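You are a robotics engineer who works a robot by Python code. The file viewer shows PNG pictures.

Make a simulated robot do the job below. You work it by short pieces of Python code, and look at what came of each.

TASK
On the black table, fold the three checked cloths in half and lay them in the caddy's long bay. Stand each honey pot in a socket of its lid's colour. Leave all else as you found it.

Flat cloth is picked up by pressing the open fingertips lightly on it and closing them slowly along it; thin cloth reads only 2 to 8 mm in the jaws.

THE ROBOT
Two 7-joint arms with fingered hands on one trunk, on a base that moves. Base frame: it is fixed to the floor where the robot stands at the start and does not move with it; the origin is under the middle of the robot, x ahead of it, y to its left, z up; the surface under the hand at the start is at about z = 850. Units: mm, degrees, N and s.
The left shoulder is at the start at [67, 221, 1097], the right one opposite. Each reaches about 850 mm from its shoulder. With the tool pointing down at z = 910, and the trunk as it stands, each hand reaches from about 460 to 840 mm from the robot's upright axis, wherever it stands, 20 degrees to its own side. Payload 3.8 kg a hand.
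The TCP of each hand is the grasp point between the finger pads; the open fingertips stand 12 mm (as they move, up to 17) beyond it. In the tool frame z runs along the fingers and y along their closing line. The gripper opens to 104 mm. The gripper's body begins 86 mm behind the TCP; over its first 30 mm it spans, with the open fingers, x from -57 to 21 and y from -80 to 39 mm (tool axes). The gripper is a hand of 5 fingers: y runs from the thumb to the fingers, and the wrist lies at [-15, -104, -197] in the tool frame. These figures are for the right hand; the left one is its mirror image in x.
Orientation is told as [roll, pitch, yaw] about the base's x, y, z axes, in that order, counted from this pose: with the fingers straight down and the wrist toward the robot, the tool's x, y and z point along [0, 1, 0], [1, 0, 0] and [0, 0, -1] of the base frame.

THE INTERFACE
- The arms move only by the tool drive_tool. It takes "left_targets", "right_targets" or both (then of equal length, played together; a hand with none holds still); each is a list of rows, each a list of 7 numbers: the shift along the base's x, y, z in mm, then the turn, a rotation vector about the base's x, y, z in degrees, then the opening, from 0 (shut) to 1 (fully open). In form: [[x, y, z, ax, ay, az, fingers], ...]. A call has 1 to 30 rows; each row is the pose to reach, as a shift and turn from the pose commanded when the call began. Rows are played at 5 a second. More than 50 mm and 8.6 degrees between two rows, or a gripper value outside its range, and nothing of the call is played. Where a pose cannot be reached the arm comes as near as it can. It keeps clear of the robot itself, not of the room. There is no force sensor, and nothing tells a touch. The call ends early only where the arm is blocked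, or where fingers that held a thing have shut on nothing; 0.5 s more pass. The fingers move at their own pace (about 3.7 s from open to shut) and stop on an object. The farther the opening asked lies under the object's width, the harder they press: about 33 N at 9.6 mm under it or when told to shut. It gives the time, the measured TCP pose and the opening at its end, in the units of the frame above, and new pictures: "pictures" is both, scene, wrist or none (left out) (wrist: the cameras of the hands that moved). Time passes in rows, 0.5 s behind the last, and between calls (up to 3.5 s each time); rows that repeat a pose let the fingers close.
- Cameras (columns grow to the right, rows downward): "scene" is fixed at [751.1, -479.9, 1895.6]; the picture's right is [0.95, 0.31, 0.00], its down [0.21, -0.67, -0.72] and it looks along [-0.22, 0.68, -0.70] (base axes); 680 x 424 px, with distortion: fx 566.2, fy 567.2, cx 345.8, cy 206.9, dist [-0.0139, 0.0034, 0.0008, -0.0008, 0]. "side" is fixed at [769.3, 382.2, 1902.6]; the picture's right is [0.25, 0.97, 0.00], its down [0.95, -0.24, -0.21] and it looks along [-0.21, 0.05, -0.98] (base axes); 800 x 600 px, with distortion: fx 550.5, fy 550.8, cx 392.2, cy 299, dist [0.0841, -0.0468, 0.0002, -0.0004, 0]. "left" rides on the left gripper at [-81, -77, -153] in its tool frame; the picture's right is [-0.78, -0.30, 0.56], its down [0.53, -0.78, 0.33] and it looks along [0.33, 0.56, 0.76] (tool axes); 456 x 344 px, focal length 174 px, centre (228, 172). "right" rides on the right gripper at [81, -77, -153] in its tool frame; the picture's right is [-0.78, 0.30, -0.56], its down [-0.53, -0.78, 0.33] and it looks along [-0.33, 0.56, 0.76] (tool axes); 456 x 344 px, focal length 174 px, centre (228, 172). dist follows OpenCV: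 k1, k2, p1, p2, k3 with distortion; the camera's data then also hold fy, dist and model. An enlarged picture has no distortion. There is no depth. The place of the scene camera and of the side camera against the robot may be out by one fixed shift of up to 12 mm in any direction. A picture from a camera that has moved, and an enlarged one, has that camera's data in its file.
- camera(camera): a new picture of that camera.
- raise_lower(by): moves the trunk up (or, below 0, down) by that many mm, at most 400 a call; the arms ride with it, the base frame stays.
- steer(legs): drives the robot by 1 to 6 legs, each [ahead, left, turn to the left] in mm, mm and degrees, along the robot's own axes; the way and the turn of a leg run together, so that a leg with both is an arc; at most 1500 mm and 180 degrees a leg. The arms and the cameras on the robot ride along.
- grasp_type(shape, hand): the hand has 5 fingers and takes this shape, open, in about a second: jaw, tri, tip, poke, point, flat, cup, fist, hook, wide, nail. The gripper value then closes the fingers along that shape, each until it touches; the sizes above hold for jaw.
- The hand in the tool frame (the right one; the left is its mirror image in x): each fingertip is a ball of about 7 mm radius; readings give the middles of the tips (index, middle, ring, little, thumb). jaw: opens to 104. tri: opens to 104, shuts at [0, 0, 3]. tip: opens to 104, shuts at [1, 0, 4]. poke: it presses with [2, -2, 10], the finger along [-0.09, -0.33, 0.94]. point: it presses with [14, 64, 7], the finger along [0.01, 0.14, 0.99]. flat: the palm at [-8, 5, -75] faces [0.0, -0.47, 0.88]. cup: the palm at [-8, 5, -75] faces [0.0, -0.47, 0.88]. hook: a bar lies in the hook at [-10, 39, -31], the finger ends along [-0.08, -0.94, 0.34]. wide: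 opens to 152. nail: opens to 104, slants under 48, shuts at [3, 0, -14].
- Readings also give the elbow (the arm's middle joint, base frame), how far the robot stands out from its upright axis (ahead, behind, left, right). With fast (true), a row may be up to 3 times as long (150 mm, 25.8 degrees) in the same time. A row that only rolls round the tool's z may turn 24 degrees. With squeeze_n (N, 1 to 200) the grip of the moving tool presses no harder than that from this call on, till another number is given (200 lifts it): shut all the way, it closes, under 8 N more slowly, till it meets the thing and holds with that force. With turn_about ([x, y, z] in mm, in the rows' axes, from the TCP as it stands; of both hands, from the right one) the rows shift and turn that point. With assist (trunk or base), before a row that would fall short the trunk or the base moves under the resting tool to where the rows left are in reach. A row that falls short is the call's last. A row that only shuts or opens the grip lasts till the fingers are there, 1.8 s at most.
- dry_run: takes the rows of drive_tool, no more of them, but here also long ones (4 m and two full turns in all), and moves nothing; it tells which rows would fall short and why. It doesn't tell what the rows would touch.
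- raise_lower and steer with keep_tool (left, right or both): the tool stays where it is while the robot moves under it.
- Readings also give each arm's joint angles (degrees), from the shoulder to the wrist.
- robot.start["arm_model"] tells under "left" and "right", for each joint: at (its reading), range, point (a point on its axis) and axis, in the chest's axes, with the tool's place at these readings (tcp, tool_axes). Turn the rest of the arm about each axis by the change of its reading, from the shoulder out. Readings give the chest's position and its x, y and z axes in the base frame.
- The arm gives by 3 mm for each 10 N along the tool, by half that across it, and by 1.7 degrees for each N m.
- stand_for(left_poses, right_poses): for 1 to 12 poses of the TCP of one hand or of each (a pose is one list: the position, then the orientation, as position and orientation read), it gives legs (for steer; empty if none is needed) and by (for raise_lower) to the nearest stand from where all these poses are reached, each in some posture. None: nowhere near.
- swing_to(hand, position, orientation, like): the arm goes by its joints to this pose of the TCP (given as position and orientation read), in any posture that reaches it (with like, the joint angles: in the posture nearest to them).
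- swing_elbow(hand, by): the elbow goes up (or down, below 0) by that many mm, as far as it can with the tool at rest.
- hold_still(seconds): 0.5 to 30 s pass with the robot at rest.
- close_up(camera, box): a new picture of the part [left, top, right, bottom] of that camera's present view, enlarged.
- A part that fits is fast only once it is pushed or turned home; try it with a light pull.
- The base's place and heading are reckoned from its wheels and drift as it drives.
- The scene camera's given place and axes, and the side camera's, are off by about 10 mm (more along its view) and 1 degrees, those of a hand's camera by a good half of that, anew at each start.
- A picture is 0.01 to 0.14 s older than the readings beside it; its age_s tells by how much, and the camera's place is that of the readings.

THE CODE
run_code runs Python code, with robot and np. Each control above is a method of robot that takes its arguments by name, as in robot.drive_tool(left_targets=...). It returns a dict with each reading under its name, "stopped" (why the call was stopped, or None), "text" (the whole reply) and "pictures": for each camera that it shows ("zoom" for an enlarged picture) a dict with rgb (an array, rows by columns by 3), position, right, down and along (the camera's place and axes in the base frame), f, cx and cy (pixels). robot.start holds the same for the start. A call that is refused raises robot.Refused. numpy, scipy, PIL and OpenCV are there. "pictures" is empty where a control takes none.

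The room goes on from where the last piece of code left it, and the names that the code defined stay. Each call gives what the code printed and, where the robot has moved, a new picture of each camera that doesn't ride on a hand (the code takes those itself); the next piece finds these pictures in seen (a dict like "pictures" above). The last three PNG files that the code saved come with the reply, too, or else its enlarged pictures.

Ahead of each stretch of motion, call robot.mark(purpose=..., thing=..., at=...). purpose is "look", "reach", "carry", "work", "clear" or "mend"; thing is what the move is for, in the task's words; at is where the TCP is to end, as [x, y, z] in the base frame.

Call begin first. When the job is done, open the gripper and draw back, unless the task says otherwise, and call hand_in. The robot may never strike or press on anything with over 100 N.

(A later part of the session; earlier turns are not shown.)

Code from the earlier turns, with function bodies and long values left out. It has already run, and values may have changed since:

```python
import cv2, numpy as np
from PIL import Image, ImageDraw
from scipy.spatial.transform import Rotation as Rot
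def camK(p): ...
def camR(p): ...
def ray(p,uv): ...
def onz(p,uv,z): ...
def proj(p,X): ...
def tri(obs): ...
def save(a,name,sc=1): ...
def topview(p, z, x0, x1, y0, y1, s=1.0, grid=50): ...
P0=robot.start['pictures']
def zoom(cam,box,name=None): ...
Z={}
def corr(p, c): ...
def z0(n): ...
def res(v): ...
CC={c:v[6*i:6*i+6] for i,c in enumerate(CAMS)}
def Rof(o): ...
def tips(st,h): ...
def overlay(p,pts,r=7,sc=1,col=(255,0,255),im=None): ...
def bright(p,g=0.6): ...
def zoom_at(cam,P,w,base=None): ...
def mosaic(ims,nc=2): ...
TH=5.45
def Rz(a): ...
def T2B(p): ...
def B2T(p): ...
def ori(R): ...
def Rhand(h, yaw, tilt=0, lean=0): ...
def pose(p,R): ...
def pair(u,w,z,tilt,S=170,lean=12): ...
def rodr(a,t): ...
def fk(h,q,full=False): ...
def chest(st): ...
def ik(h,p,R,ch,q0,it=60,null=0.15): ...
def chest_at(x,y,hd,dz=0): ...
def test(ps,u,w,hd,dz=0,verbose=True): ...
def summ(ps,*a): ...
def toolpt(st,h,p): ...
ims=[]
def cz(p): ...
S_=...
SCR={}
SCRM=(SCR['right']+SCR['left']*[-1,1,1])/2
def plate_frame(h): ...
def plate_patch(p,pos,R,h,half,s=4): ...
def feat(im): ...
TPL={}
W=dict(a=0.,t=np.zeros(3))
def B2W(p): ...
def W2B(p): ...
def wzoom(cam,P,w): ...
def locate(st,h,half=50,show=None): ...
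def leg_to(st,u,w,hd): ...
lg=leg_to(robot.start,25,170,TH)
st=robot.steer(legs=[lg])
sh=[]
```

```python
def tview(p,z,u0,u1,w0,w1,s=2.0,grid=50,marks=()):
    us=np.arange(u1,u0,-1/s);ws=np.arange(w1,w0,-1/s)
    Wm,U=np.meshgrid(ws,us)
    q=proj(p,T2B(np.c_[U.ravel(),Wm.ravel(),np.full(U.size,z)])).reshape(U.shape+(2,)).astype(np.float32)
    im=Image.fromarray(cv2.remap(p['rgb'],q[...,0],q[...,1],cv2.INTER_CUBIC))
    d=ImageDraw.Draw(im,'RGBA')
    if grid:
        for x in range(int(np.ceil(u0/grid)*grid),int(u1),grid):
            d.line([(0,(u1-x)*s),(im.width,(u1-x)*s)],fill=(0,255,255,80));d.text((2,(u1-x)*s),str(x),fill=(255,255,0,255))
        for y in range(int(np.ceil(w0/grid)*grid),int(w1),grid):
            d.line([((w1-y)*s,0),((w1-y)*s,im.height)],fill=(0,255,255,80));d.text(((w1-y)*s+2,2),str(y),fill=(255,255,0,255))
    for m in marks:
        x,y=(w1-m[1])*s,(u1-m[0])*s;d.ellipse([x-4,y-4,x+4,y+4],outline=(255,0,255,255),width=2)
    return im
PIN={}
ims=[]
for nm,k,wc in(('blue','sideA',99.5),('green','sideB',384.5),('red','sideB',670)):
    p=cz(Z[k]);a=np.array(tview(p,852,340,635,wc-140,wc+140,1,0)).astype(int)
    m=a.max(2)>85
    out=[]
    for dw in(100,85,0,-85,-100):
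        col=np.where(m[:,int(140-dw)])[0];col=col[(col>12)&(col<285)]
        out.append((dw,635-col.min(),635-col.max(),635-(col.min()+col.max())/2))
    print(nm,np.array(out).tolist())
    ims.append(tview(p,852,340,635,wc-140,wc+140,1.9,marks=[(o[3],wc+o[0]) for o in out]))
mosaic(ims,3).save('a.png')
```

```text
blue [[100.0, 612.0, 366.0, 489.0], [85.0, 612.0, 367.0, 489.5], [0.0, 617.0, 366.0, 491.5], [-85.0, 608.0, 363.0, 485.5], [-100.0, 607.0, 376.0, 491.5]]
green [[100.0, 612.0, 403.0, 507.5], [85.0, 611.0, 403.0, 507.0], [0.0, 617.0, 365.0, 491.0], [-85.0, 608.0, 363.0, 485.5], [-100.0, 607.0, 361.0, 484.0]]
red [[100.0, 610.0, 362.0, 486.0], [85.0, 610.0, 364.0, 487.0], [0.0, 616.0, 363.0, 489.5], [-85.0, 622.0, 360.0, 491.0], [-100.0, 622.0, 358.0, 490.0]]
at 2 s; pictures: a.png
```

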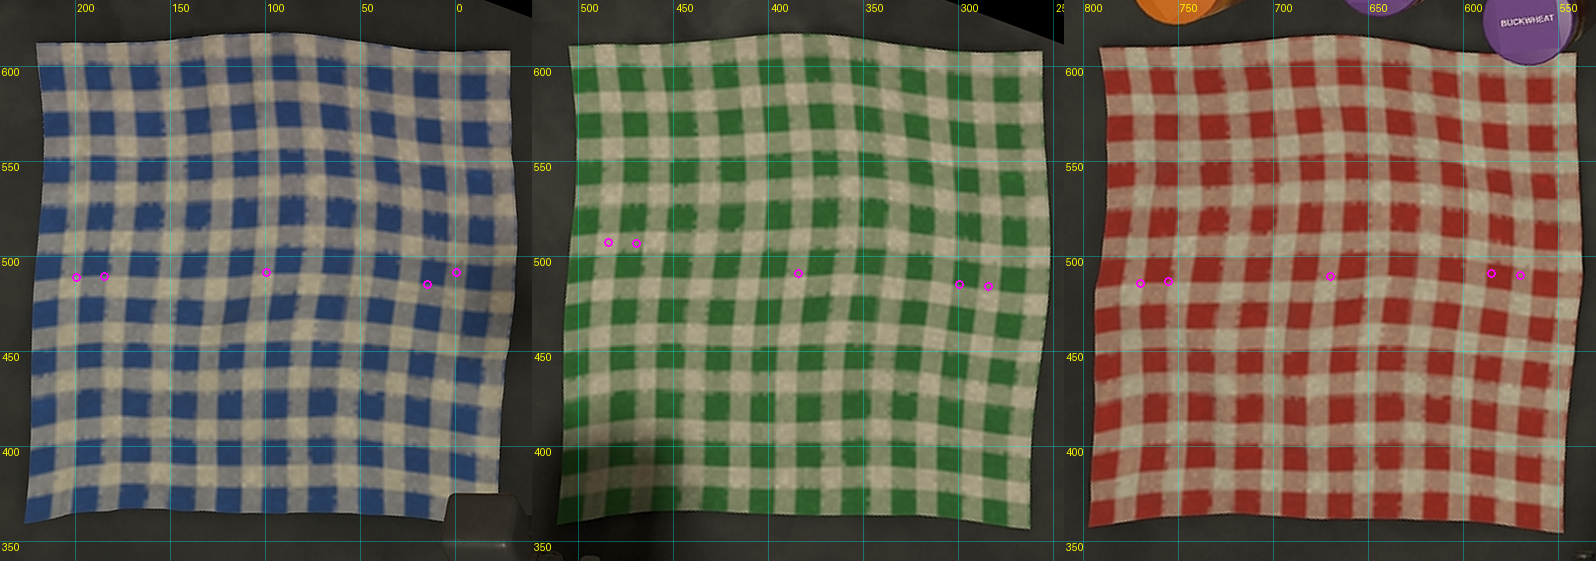

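```python
from scipy.spatial.transform import Slerp
from scipy.interpolate import PchipInterpolator
W['t']=np.array([0.,2.2,0.])
CMD={}
def sync(st,hands=('left','right'),grip=None):
    for h in hands:
        g=CMD[h][2] if h in CMD else 1.0
        CMD[h]=(np.array(st[h+'_position'],float),Rof(st[h+'_orientation']),g)
sync(st)
OFF={'left':np.zeros(3),'right':np.zeros(3)}    # true minus told, table frame
def wp(h,u,w,z,R,g): return (W2B(T2B(np.array([u,w,z],float)-OFF[h])),Rz(-W['a'])@R,g)
def here(h): return B2T(B2W(CMD[h][0]))+OFF[h]
def interp(h,wps,ns,start=None,ease=True):
    # waypoints reached after ns rows each; smooth (monotone cubic) between them
    s=start or CMD[h];L=[s]+list(wps);t=np.r_[0,np.cumsum(ns)].astype(float)
    V=np.array([np.r_[p,Rot.from_matrix(R@s[1].T).as_rotvec(degrees=True),g] for p,R,g in L])
    if ease: f=PchipInterpolator(np.r_[-1,t,t[-1]+1],np.vstack([V[0],V,V[-1]]))
    else: f=lambda x:np.array([np.interp(x,t,V[:,i]) for i in range(7)]).T
    Y=f(np.arange(1,t[-1]+1))
    return [(y[:3],Rot.from_rotvec(y[3:6],degrees=True).as_matrix()@s[1],float(np.clip(y[6],0,1))) for y in Y]
def rows(h,path):
    s=CMD[h]
    return [[float(a) for a in np.r_[p-s[0],Rot.from_matrix(R@s[1].T).as_rotvec(degrees=True),g]] for p,R,g in path]
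def steps(h,path):
    L=[CMD[h]]+path
    return round(max(np.linalg.norm(a[0]-b[0]) for a,b in zip(L,L[1:])),1),round(max(np.degrees(Rot.from_matrix(a[1]@b[1].T).magnitude()) for a,b in zip(L,L[1:])),1)
def dry(paths):
    r=robot.dry_run(**{h+'_targets':rows(h,p) for h,p in paths.items()});print(r['text']);return r
TIPLOG=[]
def go(paths,pictures='none',**kw):
    global st
    st=robot.drive_tool(**{h+'_targets':rows(h,p) for h,p in paths.items()},pictures=pictures,**kw)
    for h,p in paths.items():
        CMD[h]=p[-1]
        e=np.array(st[h+'_position'])-p[-1][0]
        TIPLOG.append((h,st[h+'_shape'],st[h+'_grip_width'],st[h+'_fingertips']))
        print(h,'T',B2T(B2W(st[h+'_position']))+OFF[h],'err',e,'ang',round(np.degrees(Rot.from_matrix(Rof(st[h+'_orientation'])@p[-1][1].T).magnitude()),1),'grip',st[h+'_grip_width'],'q',np.array(st[h+'_joint angles']),'elbow',np.array(st[h+'_elbow']))
    print('time',st['time'],'stopped',st['stopped'],'chest',st['chest position'])
    if st['stopped']: print(st['text'])
    return st
LEAN=12;S2=85
def both(u,w,z,tilt,g,du=0,lean=None,s2=None):
    lean=LEAN if lean is None else lean;s2=s2 or S2
    return {'left':wp('left',u+du,w+s2,z,Rhand('left',TH,tilt,lean),g),'right':wp('right',u-du,w-s2,z,Rhand('right',TH,tilt,lean),g)}
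ws=[both(486,99.5,930,0,.5),both(486,99.5,865,0,.5),both(486,99.5,1030,0,0),both(825,113,1030,15,0),both(825,113,980,15,0),both(750,113,880,20,0),both(740,113,980,10,.5),both(486,384.5,950,0,.5),both(486,384.5,865,0,.5),both(486,384.5,1030,0,0),both(825,113,1030,15,0)]
r=dry({h:[w[h] for w in ws] for h in('left','right')});print(r.keys())
```

```text
left hand would fall short: row 4, 5, 6, 7 (row 4: joint 1, 2 at its end (1 is at the shoulder); short by 181.0 mm and 8.0 degrees; another posture of the arm reaches the last pose; with assist the robot looks for a place from which the rows are in reach)
left fingertips at the last pose, as now bent (base frame): [[859.0, 272.0, 1044.0], [860.0, 289.0, 1040.0], [859.0, 306.0, 1040.0], [850.0, 324.0, 1054.0], [746.0, 268.0, 1013.0]]
right fingertips at the last pose, as now bent (base frame): [[874.0, 116.0, 1044.0], [878.0, 100.0, 1040.0], [879.0, 82.0, 1040.0], [875.0, 63.0, 1055.0], [762.0, 99.0, 1013.0]]
dict_keys(['stopped', 'text', 'left hand would fall short', 'left fingertips at the last pose, as now bent (base frame)', 'right fingertips at the last pose, as now bent (base frame)', 'pictures'])
at 2 s; pictures: scene, side
```

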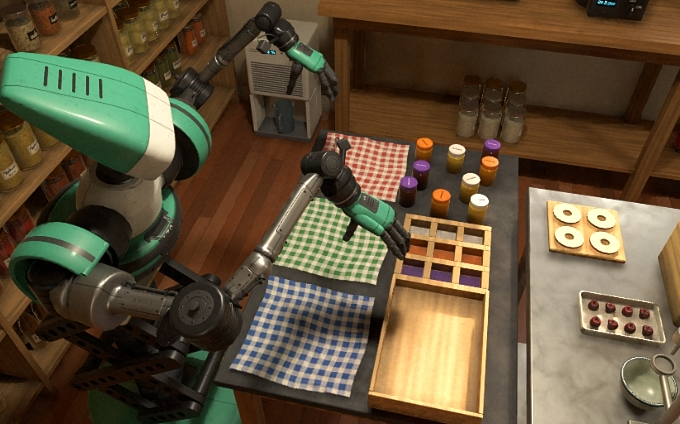

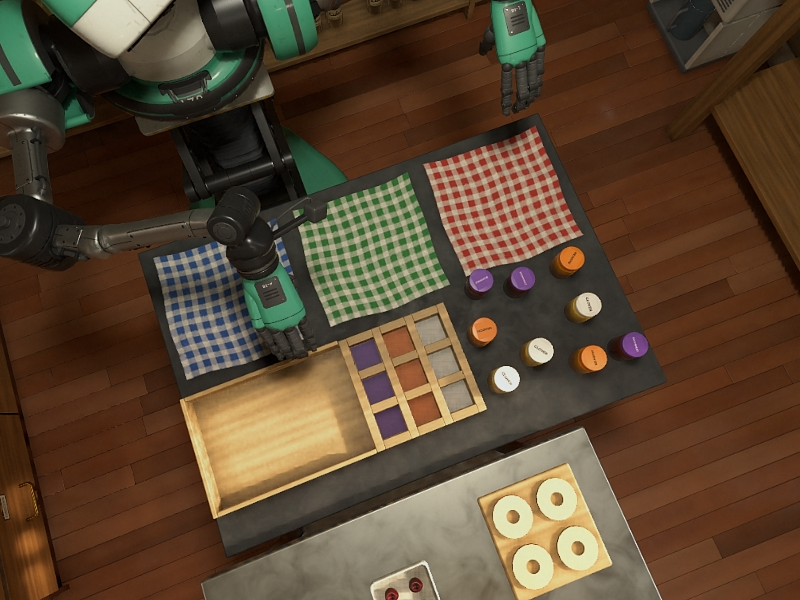

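```python
ch=chest(st)
q0=np.array(st['left_joint angles'])
for tgt in [(488,184.5,950),(470,300,1000),(450,420,1020)]:
    p,R,_=wp('left',*tgt,Rhand('left',TH,0,LEAN),1)
    for seed in ([100,54,-88,130,-120,72,-95],[100,54,-88,130,60,-72,85],[70,60,-60,130,40,-72,85],[60,60,-50,130,20,-72,85]):
        q,e,m,el=ik('left',p,R,ch,seed,null=0.0)
        dev=[];zs=[];angs=[];els=[]
        for s in np.linspace(0,1,21):
            pp,RR,pts,_=fk('left',q0+(q-q0)*s,True);P=ch[1]@pp+ch[0]
            d=p-CMD['left'][0];d/=np.linalg.norm(d);x=P-CMD['left'][0]
            dev.append(np.linalg.norm(x-d*(x@d)));zs.append(P[2]);angs.append(np.degrees(Rot.from_matrix(ch[1]@RR@R.T).magnitude()));els.append((ch[1]@pts[3]+ch[0])[2])
        print(tgt,q,round(e,1),'dev',round(max(dev)),'z',round(min(zs)),round(max(zs)),'ang',round(max(angs)),'elbow min',round(min(els)))
```

```text
(488, 184.5, 950) [ 105.1   42.2  -85.5  127.2 -120.1   80.8  -88.8] 0.0 dev 343 z 950 1320 ang 172 elbow min 942
(488, 184.5, 950) [105.1  42.2 -85.5 127.2  59.9 -80.8  91.3] 0.0 dev 80 z 950 1066 ang 22 elbow min 942
(488, 184.5, 950) [ 81.7  37.1 -63.2 127.2  49.6 -94.7  81.5] 0.0 dev 99 z 943 1066 ang 21 elbow min 922
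(488, 184.5, 950) [ 73.7  33.2 -55.7 127.2  44.7 -99.7  76.8] 0.0 dev 112 z 924 1066 ang 21 elbow min 910
(470, 300, 1000) [ 110.    67.4  -79.4  135.7 -105.8   77.6 -105.2] 0.0 dev 361 z 1000 1375 ang 174 elbow min 987
(470, 300, 1000) [110.   67.4 -79.4 135.7  74.3 -77.6  74.8] 0.0 dev 50 z 1000 1066 ang 12 elbow min 987
(470, 300, 1000) [ 83.6  62.3 -52.  135.7  68.6 -88.2  71.2] 0.0 dev 52 z 1000 1066 ang 12 elbow min 978
(470, 300, 1000) [ 75.3  58.5 -43.2 135.7  65.8 -92.9  69.2] 0.0 dev 55 z 1000 1066 ang 12 elbow min 969
(450, 420, 1020) [ 111.4   91.9  -76.   135.8  -92.3   73.3 -129.4] 0.0 dev 379 z 1020 1399 ang 180 elbow min 1016
(450, 420, 1020) [111.4  91.9 -76.  135.8  87.7 -73.3  50.7] 0.0 dev 41 z 1020 1066 ang 16 elbow min 1016
(450, 420, 1020) [ 79.4  92.6 -44.4 135.8  88.4 -72.   50.7] 0.0 dev 38 z 1020 1066 ang 13 elbow min 1022
(450, 420, 1020) [ 67.4  93.4 -32.7 135.8  88.9 -71.1  50.7] 0.0 dev 38 z 1020 1066 ang 12 elbow min 1024
at 2 s; pictures: none, as the robot has not moved
```

```python
def mark(purpose,thing,T): robot.mark(purpose=purpose,thing=thing,at=[float(round(a)) for a in W2B(T2B(T))])
mark('reach','blue checked cloth',[485,14.5,866])
b=both(486.5,99.5,945,0,.5,du=1.5)
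pa={'right':interp('right',[b['right']],[9])};print(steps('right',pa['right']))
go(pa)
print(st['right_fingertips'])
mark('reach','blue checked cloth',[488,184.5,866])
st=robot.swing_to(hand='left',position=[float(a) for a in b['left'][0]],orientation=[float(a) for a in ori(b['left'][1])],like=[105,42,-85.5,127,60,-81,91])
print(st['text']);sync(st,['left'])
sh=[]
for h in('left','right'): print(h,locate(st,h,show=sh))
mosaic(sh,4).save('a.png')
```

```text
(np.float64(42.3), np.float64(2.0))
right T [485.2  14.7 945.5] err [0.2 0.2 0.5] ang 0.2 grip 48.2 q [  83.1   69.9  -63.   135.5 -116.7   75.5 -110.8] elbow [ 243. -298. 1070.]
time 4.4 stopped None chest [36.7, 171.6, 1104.6]
[[6.1, 30.5, 4.7], [-11.3, 33.1, 4.1], [-27.3, 33.9, -0.9], [-43.1, 36.0, -12.1], [-0.6, -28.8, 2.8]]
time: 9.6
left_position: [469.3, 228.1, 944.9]
left_orientation: [-12.0, -0.1, 5.5]
left_grip_width: 103.6
left_shape: jaw
left_fingertips: [[-6.1, 58.0, 2.7], [10.9, 59.7, 4.7], [27.6, 60.0, 0.1], [43.1, 57.2, -19.0], [-0.1, -59.0, 1.6]]
left_joint angles: [101.0, 42.0, -82.7, 127.3, 57.6, -82.5, 90.3]
left_elbow: [274.0, 590.1, 1099.9]
right_position: [481.7, 58.5, 945.0]
right_orientation: [11.9, 0.0, 5.4]
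right_grip_width: 51.6
right_shape: jaw
right_fingertips: [[6.2, 33.3, 3.9], [-11.3, 33.1, 4.1], [-27.3, 33.9, -0.9], [-43.1, 36.0, -12.1], [-0.6, -33.8, 1.9]]
right_joint angles: [83.0, 69.8, -63.1, 135.5, -116.8, 75.5, -110.7]
right_elbow: [242.9, -298.0, 1071.1]
trunk travel left (down, up): [-180.0, 276.0]
robot x, y, heading: [7.6, 165.9, 5.6]
stands out: [550.0, 340.0, 450.0, 560.0]
chest position: [36.7, 171.3, 1105.4]
chest axes: [[0.9759, 0.0907, -0.1984], [-0.0926, 0.9957, 0.0], [0.1975, 0.0183, 0.9801]]
left (array([ 2.5,  8.4, -4. ]), [0.3, 0.3], [0.97, 0.81])
right (array([-2.6,  0.8, -3.6]), [0.4, 0.4], [0.97, 0.94])
at 10 s; pictures: scene, side, a.png
```

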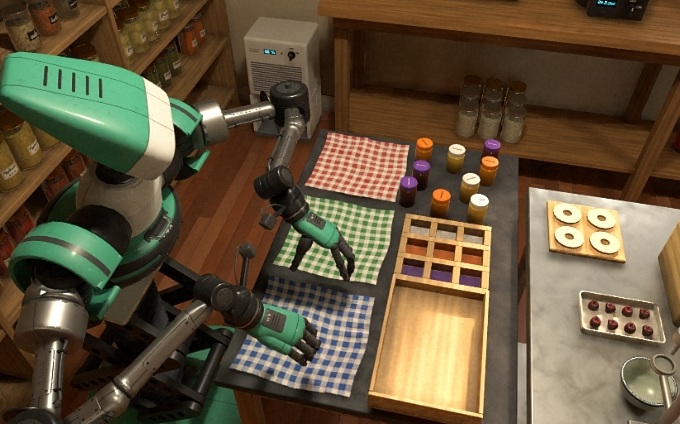

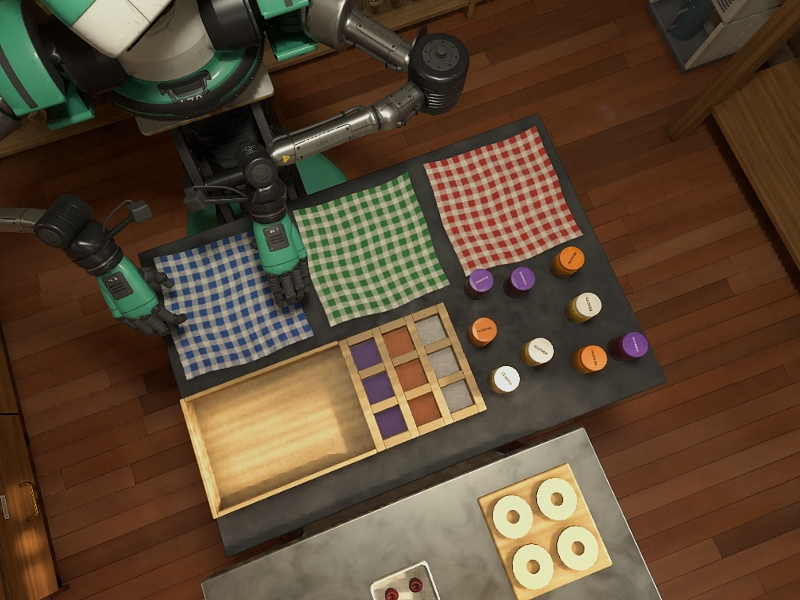

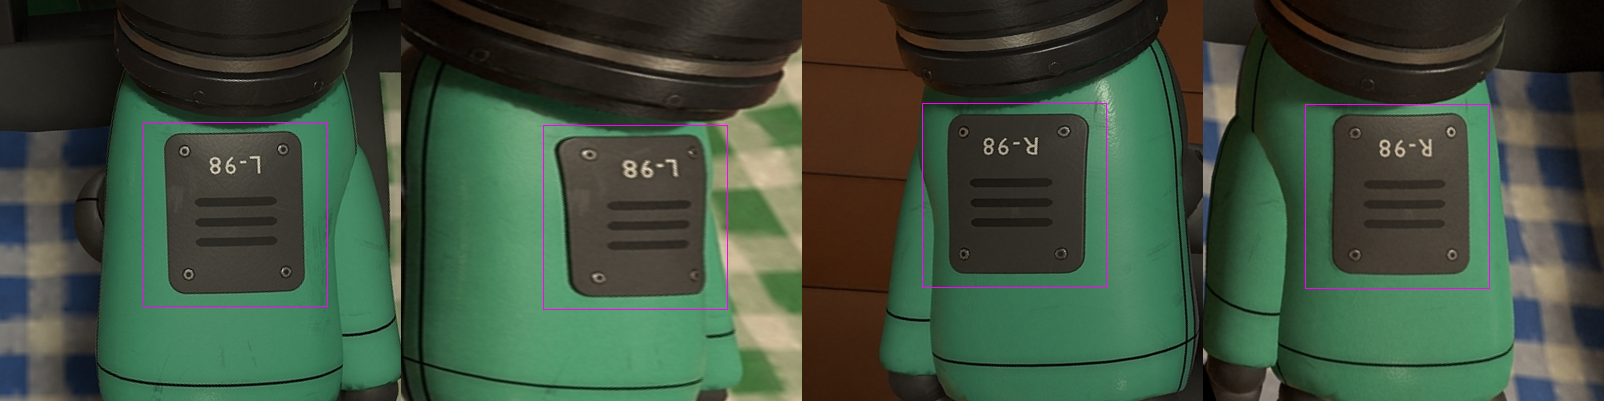

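```python
def wtips(st,h): return B2W(tips(st,h))+T2B(OFF[h])
def showtips(st,name='a.png',hands=('left','right'),w=(130,112),extra=None):
    ims=[]
    for cam,ww in zip(('side','scene'),w):
        for h in hands:
            P=wtips(st,h);p=wzoom(cam,P.mean(0),ww)
            im=overlay(bright(p),P)
            if cam=='scene': im=im.resize((800,498),Image.LANCZOS)
            ims.append(im)
    mosaic(ims).save(name)
OFF['left']=B2T([2.5,8.4,-3]);OFF['right']=B2T([-2.6,0.8,-3.2])
showtips(st)
ws=[both(486,99.5,865,0,.5),both(486,99.5,1030,0,0),both(825,113,1030,15,0),both(825,113,980,15,0),both(750,113,880,20,0),both(740,113,980,10,.5),both(486,384.5,950,0,.5),both(486,384.5,865,0,.5),both(486,384.5,1030,0,0),both(825,113,1030,15,0),both(750,113,880,20,0)]
r=dry({h:[w[h] for w in ws] for h in('left','right')})
HP={h:robot.camera(camera=h)['pictures'][h] for h in('left','right')}
save(np.hstack([bright(HP[h],.8)['rgb'] for h in('left','right')]),'b.png',1.7)
```

```text
every row is in reach
left fingertips at the last pose, as now bent (base frame): [[780.0, 256.0, 901.0], [781.0, 273.0, 897.0], [780.0, 290.0, 898.0], [770.0, 308.0, 912.0], [670.0, 252.0, 861.0]]
right fingertips at the last pose, as now bent (base frame): [[778.0, 106.0, 892.0], [780.0, 90.0, 889.0], [783.0, 73.0, 890.0], [783.0, 55.0, 899.0], [716.0, 94.0, 869.0]]
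at 10 s; pictures: scene, side, a.png, b.png
```

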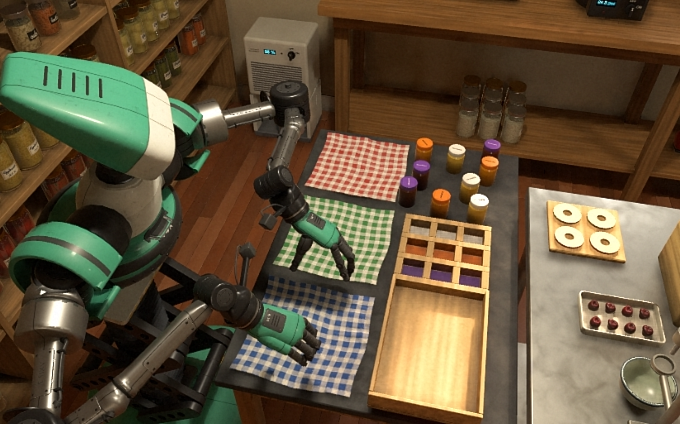

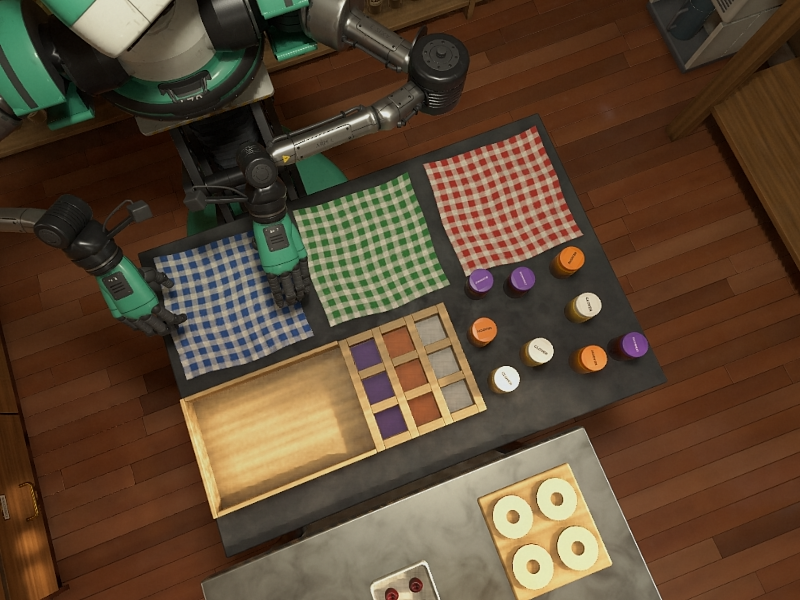

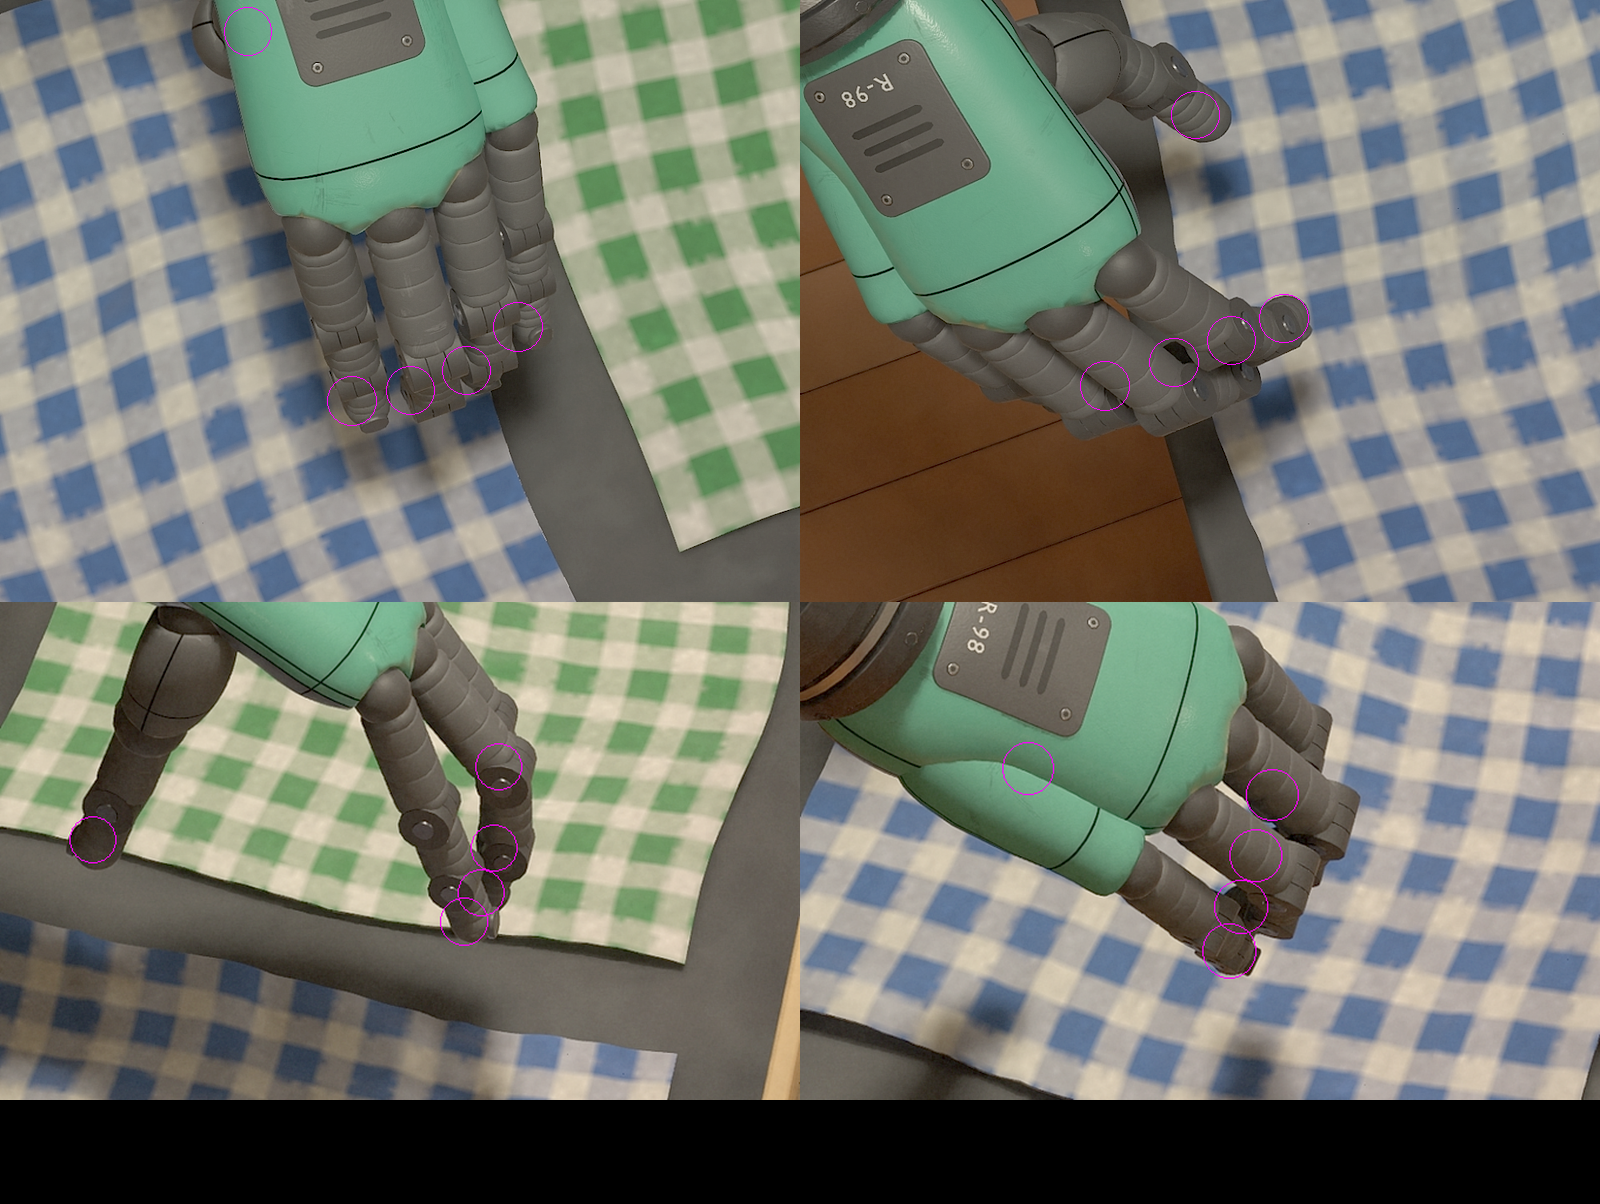

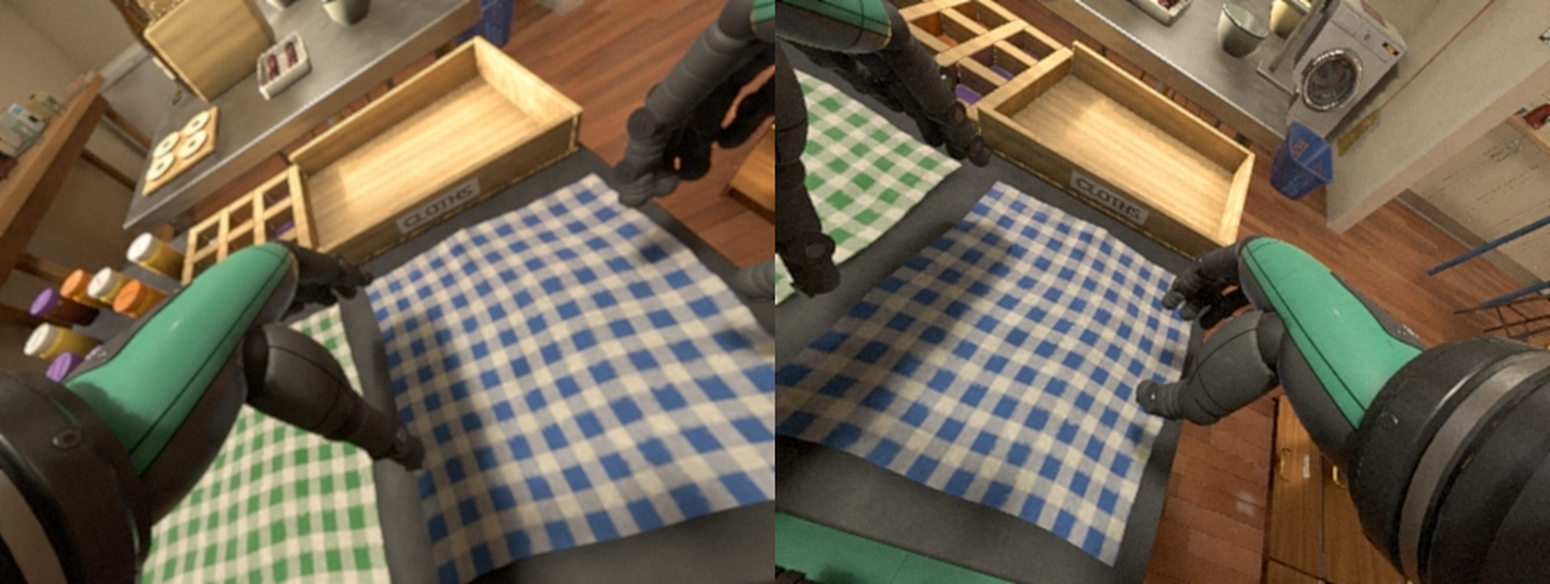

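```python
OFF['left']=B2T([2.5,10.5,-4])
mark('reach','blue checked cloth',[486,99.5,861])
a=both(486.5,99.5,875,3.5,.5,du=1.5);b=both(486.5,99.5,861.5,3.5,.5,du=1.5)
pa={h:interp(h,[a[h],b[h]],[8,4]) for h in a}
go(pa)
for h in pa: print(h,st[h+'_fingertips'],'tip z',wtips(st,h)[:,2],st[h+'_orientation'],ori(CMD[h][1]))
showtips(st)
def handpics(name='b.png',w=200,g=.8):
    ims=[]
    for h in('left','right'):
        b=[228-w/2+(20 if h=='left' else -20),190-w*.377,228+w/2+(20 if h=='left' else -20),190+w*.377]
        p=zoom(h,b);ims.append(Image.fromarray(bright(p,g)['rgb']).resize((775,585),Image.LANCZOS))
    mosaic(ims).save(name)
handpics()
```

```text
left T [487.4 183.7 862.8] err [-0.6 -0.8  1.3] ang 0.2 grip 51.4 q [ 93.8  40.3 -91.6 128.9  40.2 -78.8  97.5] elbow [ 277.8  582.9 1063.2]
right T [484.7  14.3 861.1] err [-0.3 -0.2 -0.4] ang 0.2 grip 51.6 q [  72.2   72.2  -69.9  137.2 -135.8   64.7 -105.6] elbow [ 227.  -304.1 1047.8]
time 12.4 stopped None chest [36.8, 171.1, 1103.8]
left [[-6.5, 33.2, 4.5], [10.8, 33.0, 3.7], [26.9, 33.7, 0.4], [42.1, 36.0, -12.4], [-0.1, -32.9, 3.6]] tip z [861.7 858.9 858.8 868.3 857.4] [-12.0, -3.4, 5.6] [-12.   -3.5   5.4]
right [[6.2, 33.3, 3.9], [-11.3, 33.1, 4.1], [-27.3, 33.9, -0.9], [-43.1, 36.0, -12.1], [-0.6, -33.8, 1.9]] tip z [860.6 856.9 858.5 866.4 857. ] [11.8, -3.6, 5.5] [12.  -3.5  5.5]
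at 12 s; pictures: scene, side, a.png, b.png
```

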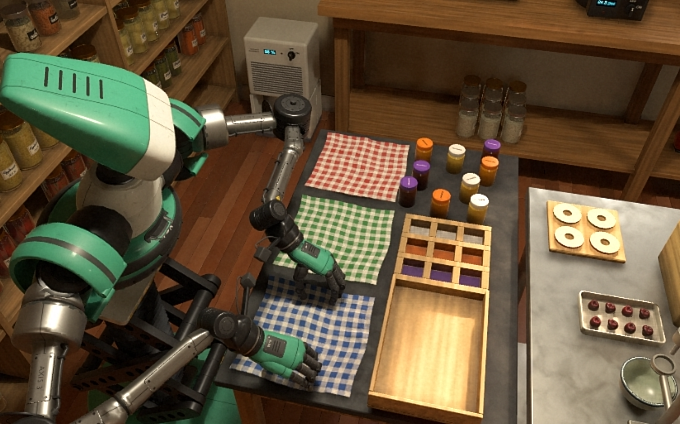

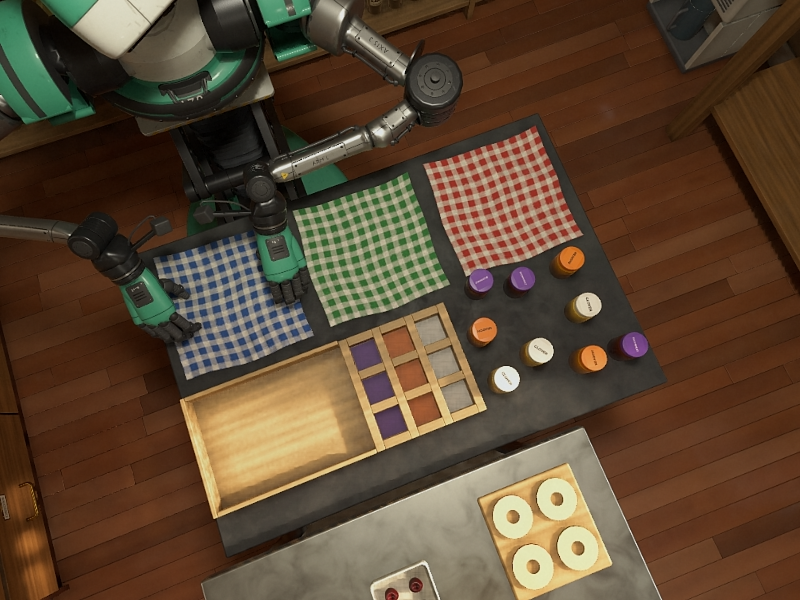

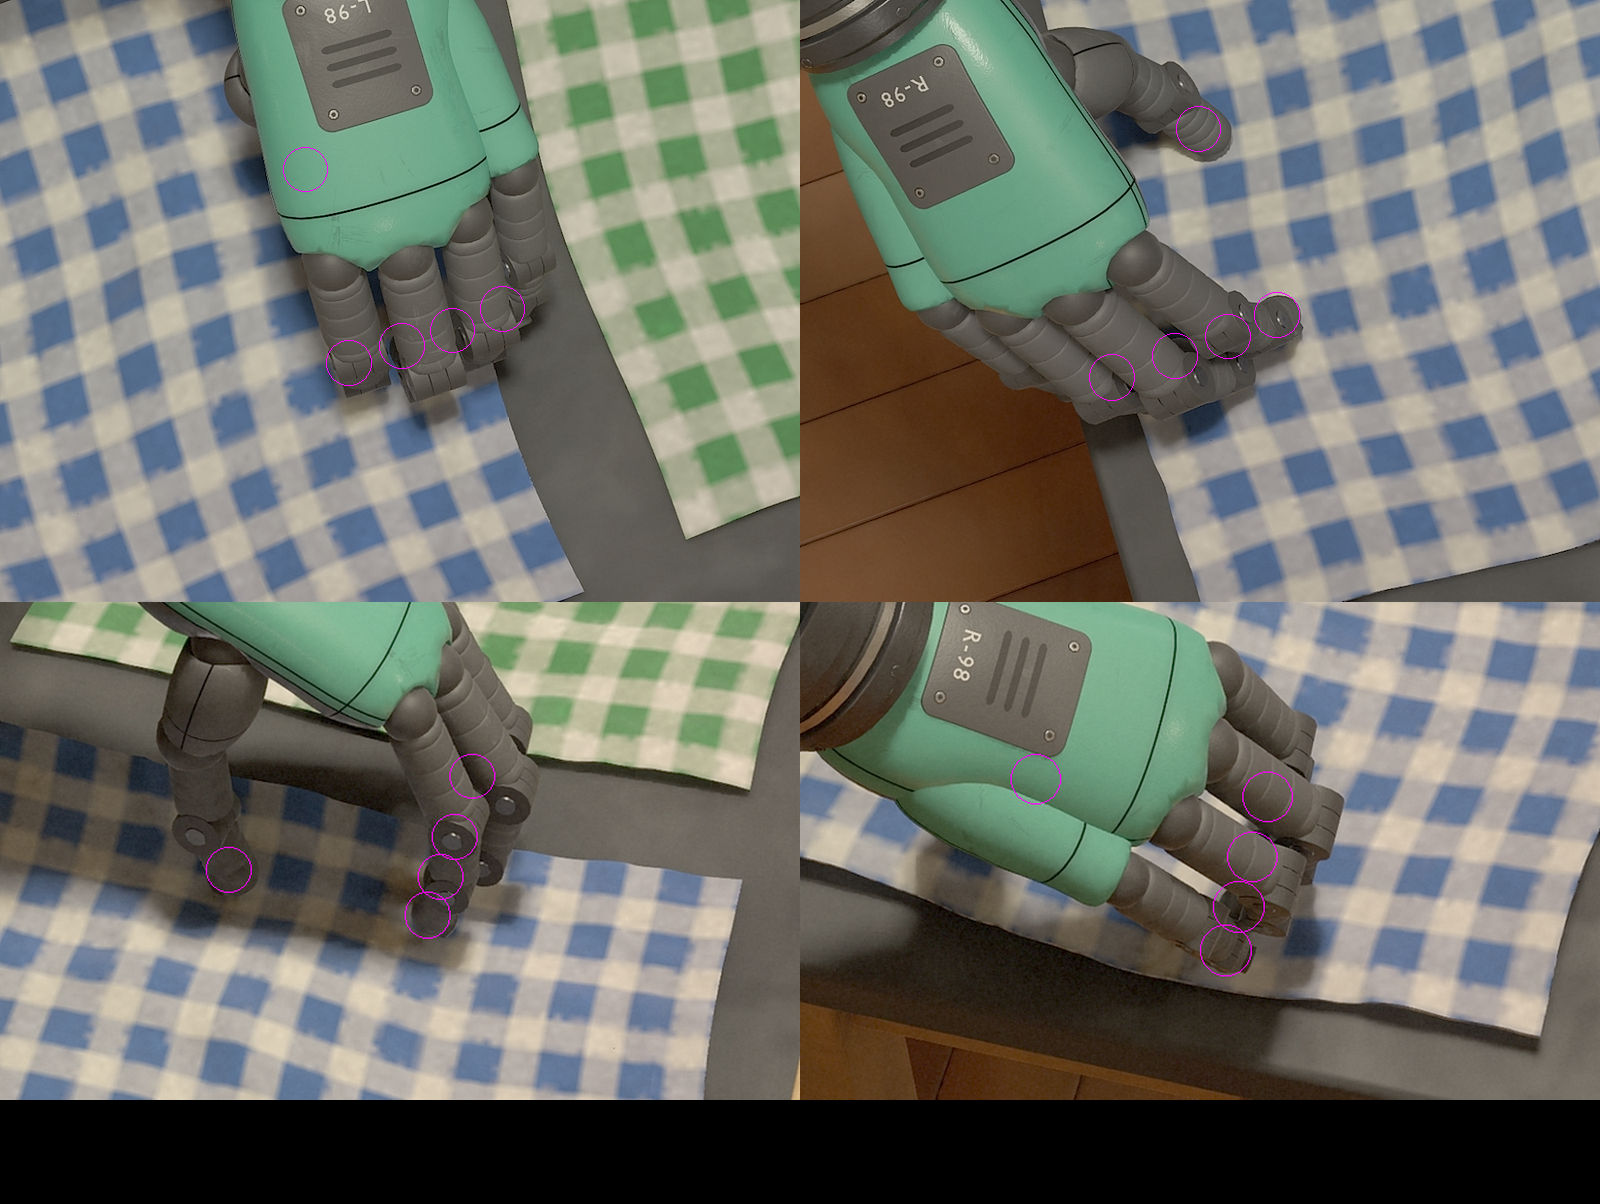

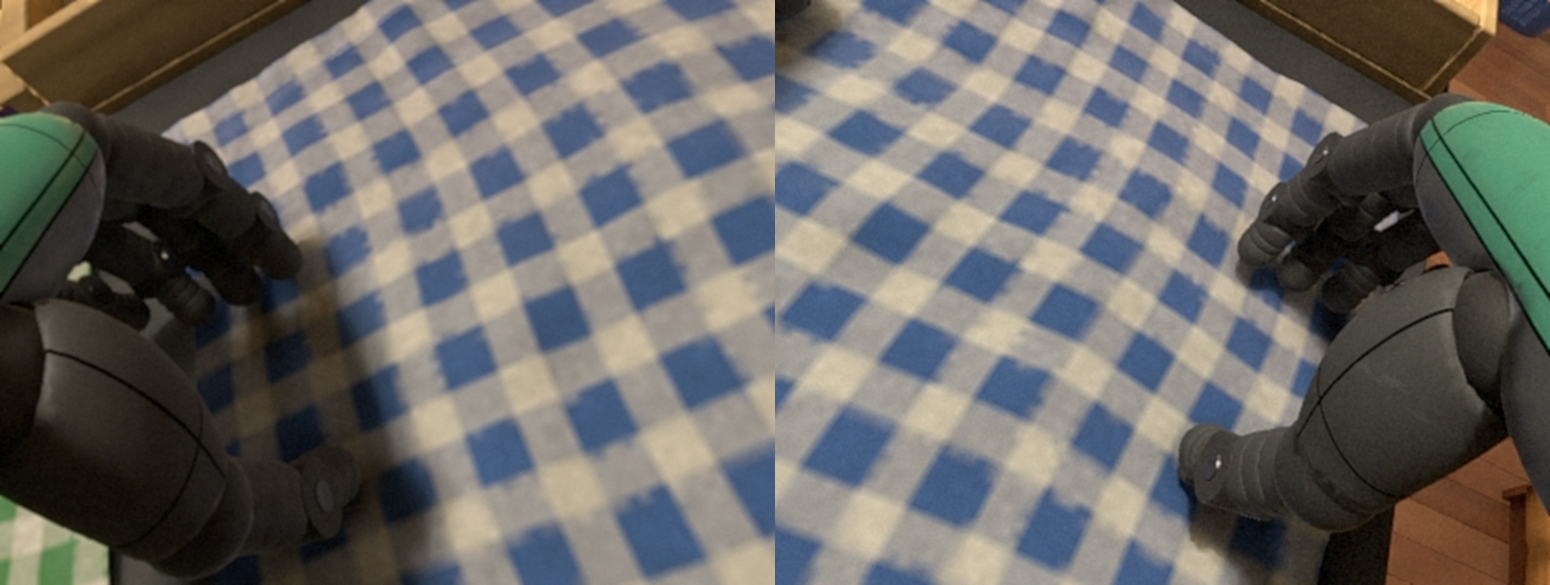

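```python
def rel(h,dT=(0,0,0),g=None,R=None):
    p,R_,g_=CMD[h];return (p+T2B(dT)@Rz(W['a']),R_ if R is None else R,g_ if g is None else g)
go({'left':interp('left',[rel('left',(0,0,-1.5))],[2]),'right':interp('right',[rel('right',(0,0,-3.5))],[2])})
for h in pa: print(h,st[h+'_fingertips'],'tip z',wtips(st,h)[:,2],st[h+'_orientation'],ori(CMD[h][1]))
handpics()
```

```text
left T [487.6 183.9 863.1] err [-0.4 -0.6  3.1] ang 0.2 grip 51.6 q [ 93.8  40.4 -91.5 128.8  40.3 -78.6  97.4] elbow [ 277.8  582.9 1063.2]
right T [484.9  14.4 860.3] err [-0.1 -0.1  2.3] ang 0.2 grip 51.6 q [  72.1   72.   -69.9  136.9 -135.8   64.6 -105.8] elbow [ 226.9 -302.9 1048.2]
time 13.3 stopped None chest [36.3, 171.1, 1103.9]
left [[-6.5, 33.2, 4.5], [10.8, 33.0, 3.7], [26.9, 33.7, 0.4], [42.1, 36.0, -12.4], [-0.1, -32.9, 3.6]] tip z [862.  859.2 859.1 868.6 857.7] [-12.0, -3.4, 5.6] [-12.   -3.5   5.4]
right [[6.2, 33.3, 3.9], [-11.3, 33.1, 4.1], [-27.3, 33.9, -0.9], [-43.1, 36.0, -12.1], [-0.6, -33.8, 1.9]] tip z [859.8 856.1 857.7 865.6 856.2] [11.8, -3.6, 5.5] [12.  -3.5  5.5]
at 13 s; pictures: scene, side, b.png
```

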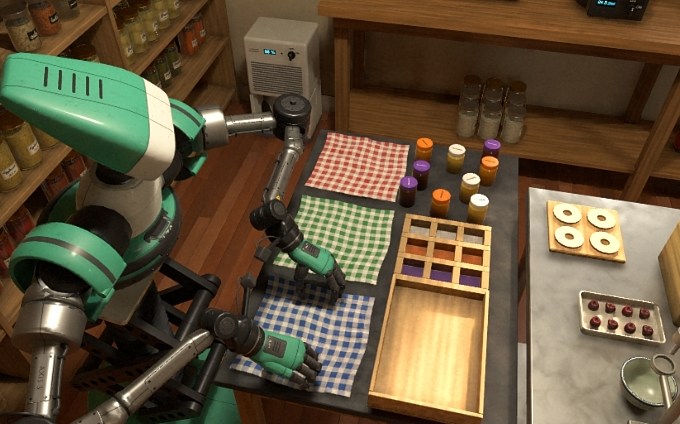

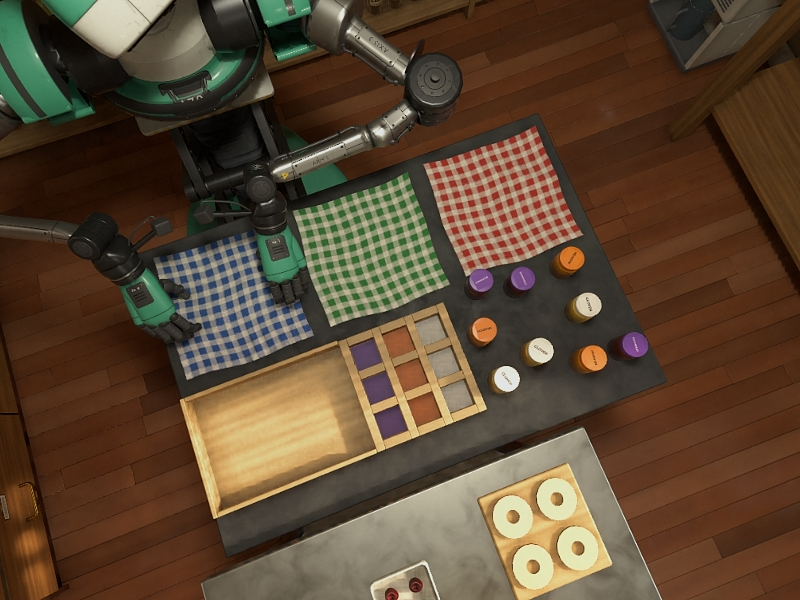

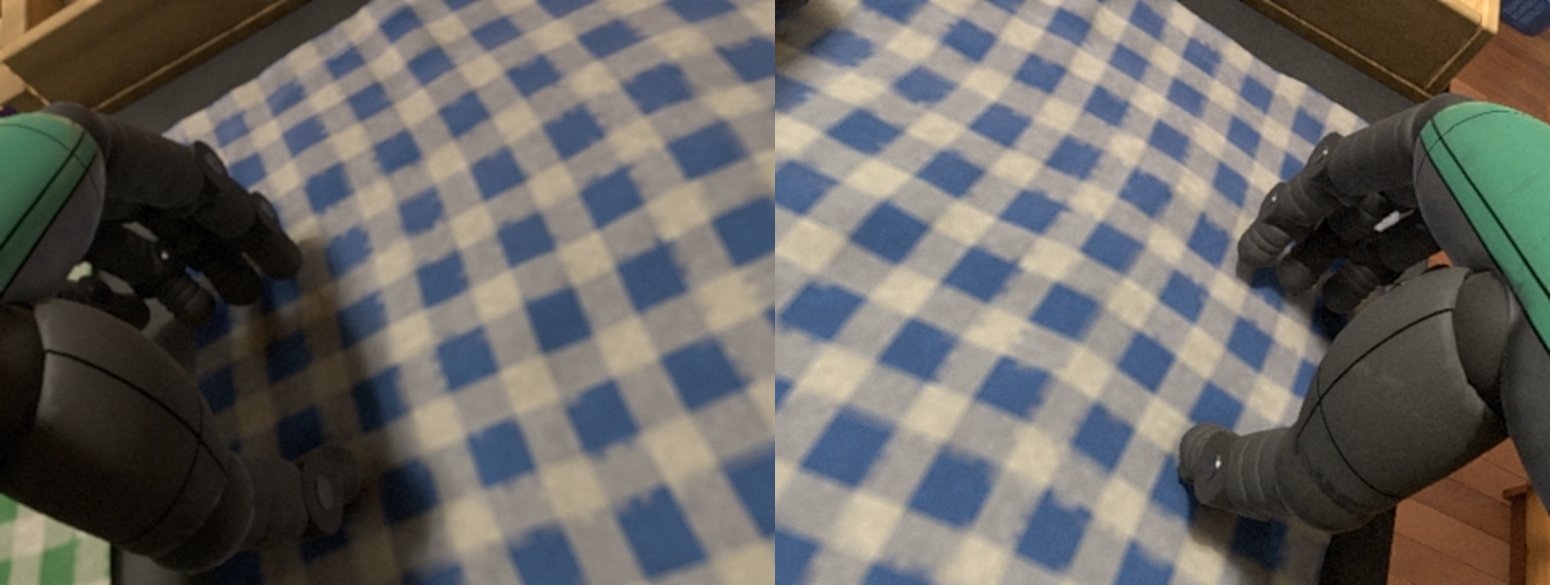

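```python
print(st['time'],{h:(here(h),CMD[h][2]) for h in CMD})
def clothpics(T,name='a.png',w=(220,200),g=.8):
    P=T2B(T);a=wzoom('side',P,w[0]);b=wzoom('scene',P,w[1])
    mosaic([Image.fromarray(bright(a,g)['rgb']),Image.fromarray(bright(b,g)['rgb']).resize((968,602),Image.LANCZOS)]).save(name);return a,b
bef=wzoom('side',T2B([486,99.5,852]),240)
mark('work','blue checked cloth',[486,99.5,861])
go({h:interp(h,[rel(h,g=0.3)],[6],ease=False) for h in('left','right')})
for h in pa: print(h,st[h+'_fingertips'],'tip z',wtips(st,h)[:,2],st[h+'_orientation'])
aft=wzoom('side',T2B([486,99.5,852]),240)
mosaic([tview(p,852,330,640,-50,250,2.4,25) for p in(bef,aft)]).save('a.png')
handpics()
```

```text
13.3 {'left': (array([488. , 184.5, 860. ]), 0.5), 'right': (array([485. ,  14.5, 858. ]), 0.5)}
left T [487.9 183.9 861.7] err [-0.1 -0.6  1.7] ang 0.3 grip 28.0 q [ 93.7  40.3 -91.7 128.9  39.7 -78.8  97.5] elbow [ 278.2  583.1 1061.8]
right T [485.5  14.4 859.6] err [ 0.5 -0.1  1.6] ang 0.4 grip 30.2 q [  72.    72.1  -70.   137.  -136.3   64.5 -105.5] elbow [ 227.1 -303.2 1046.9]
time 16.3 stopped None chest [36.9, 171.0, 1103.8]
left [[-5.6, 20.1, 2.8], [11.2, 21.1, 2.8], [26.4, 20.0, 0.2], [42.8, 19.9, -11.5], [-0.5, -15.6, 1.7]] tip z [861.4 858.  857.4 865.4 859.1] [-11.9, -3.7, 5.6]
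right [[6.2, 22.6, 3.9], [-11.1, 22.6, 4.3], [-28.5, 23.9, 0.7], [-42.2, 24.8, -11.5], [-1.2, -19.8, 1.6]] tip z [858.6 854.6 854.7 863.9 856.5] [11.8, -3.8, 5.5]
at 16 s; pictures: scene, side, a.png, b.png
```

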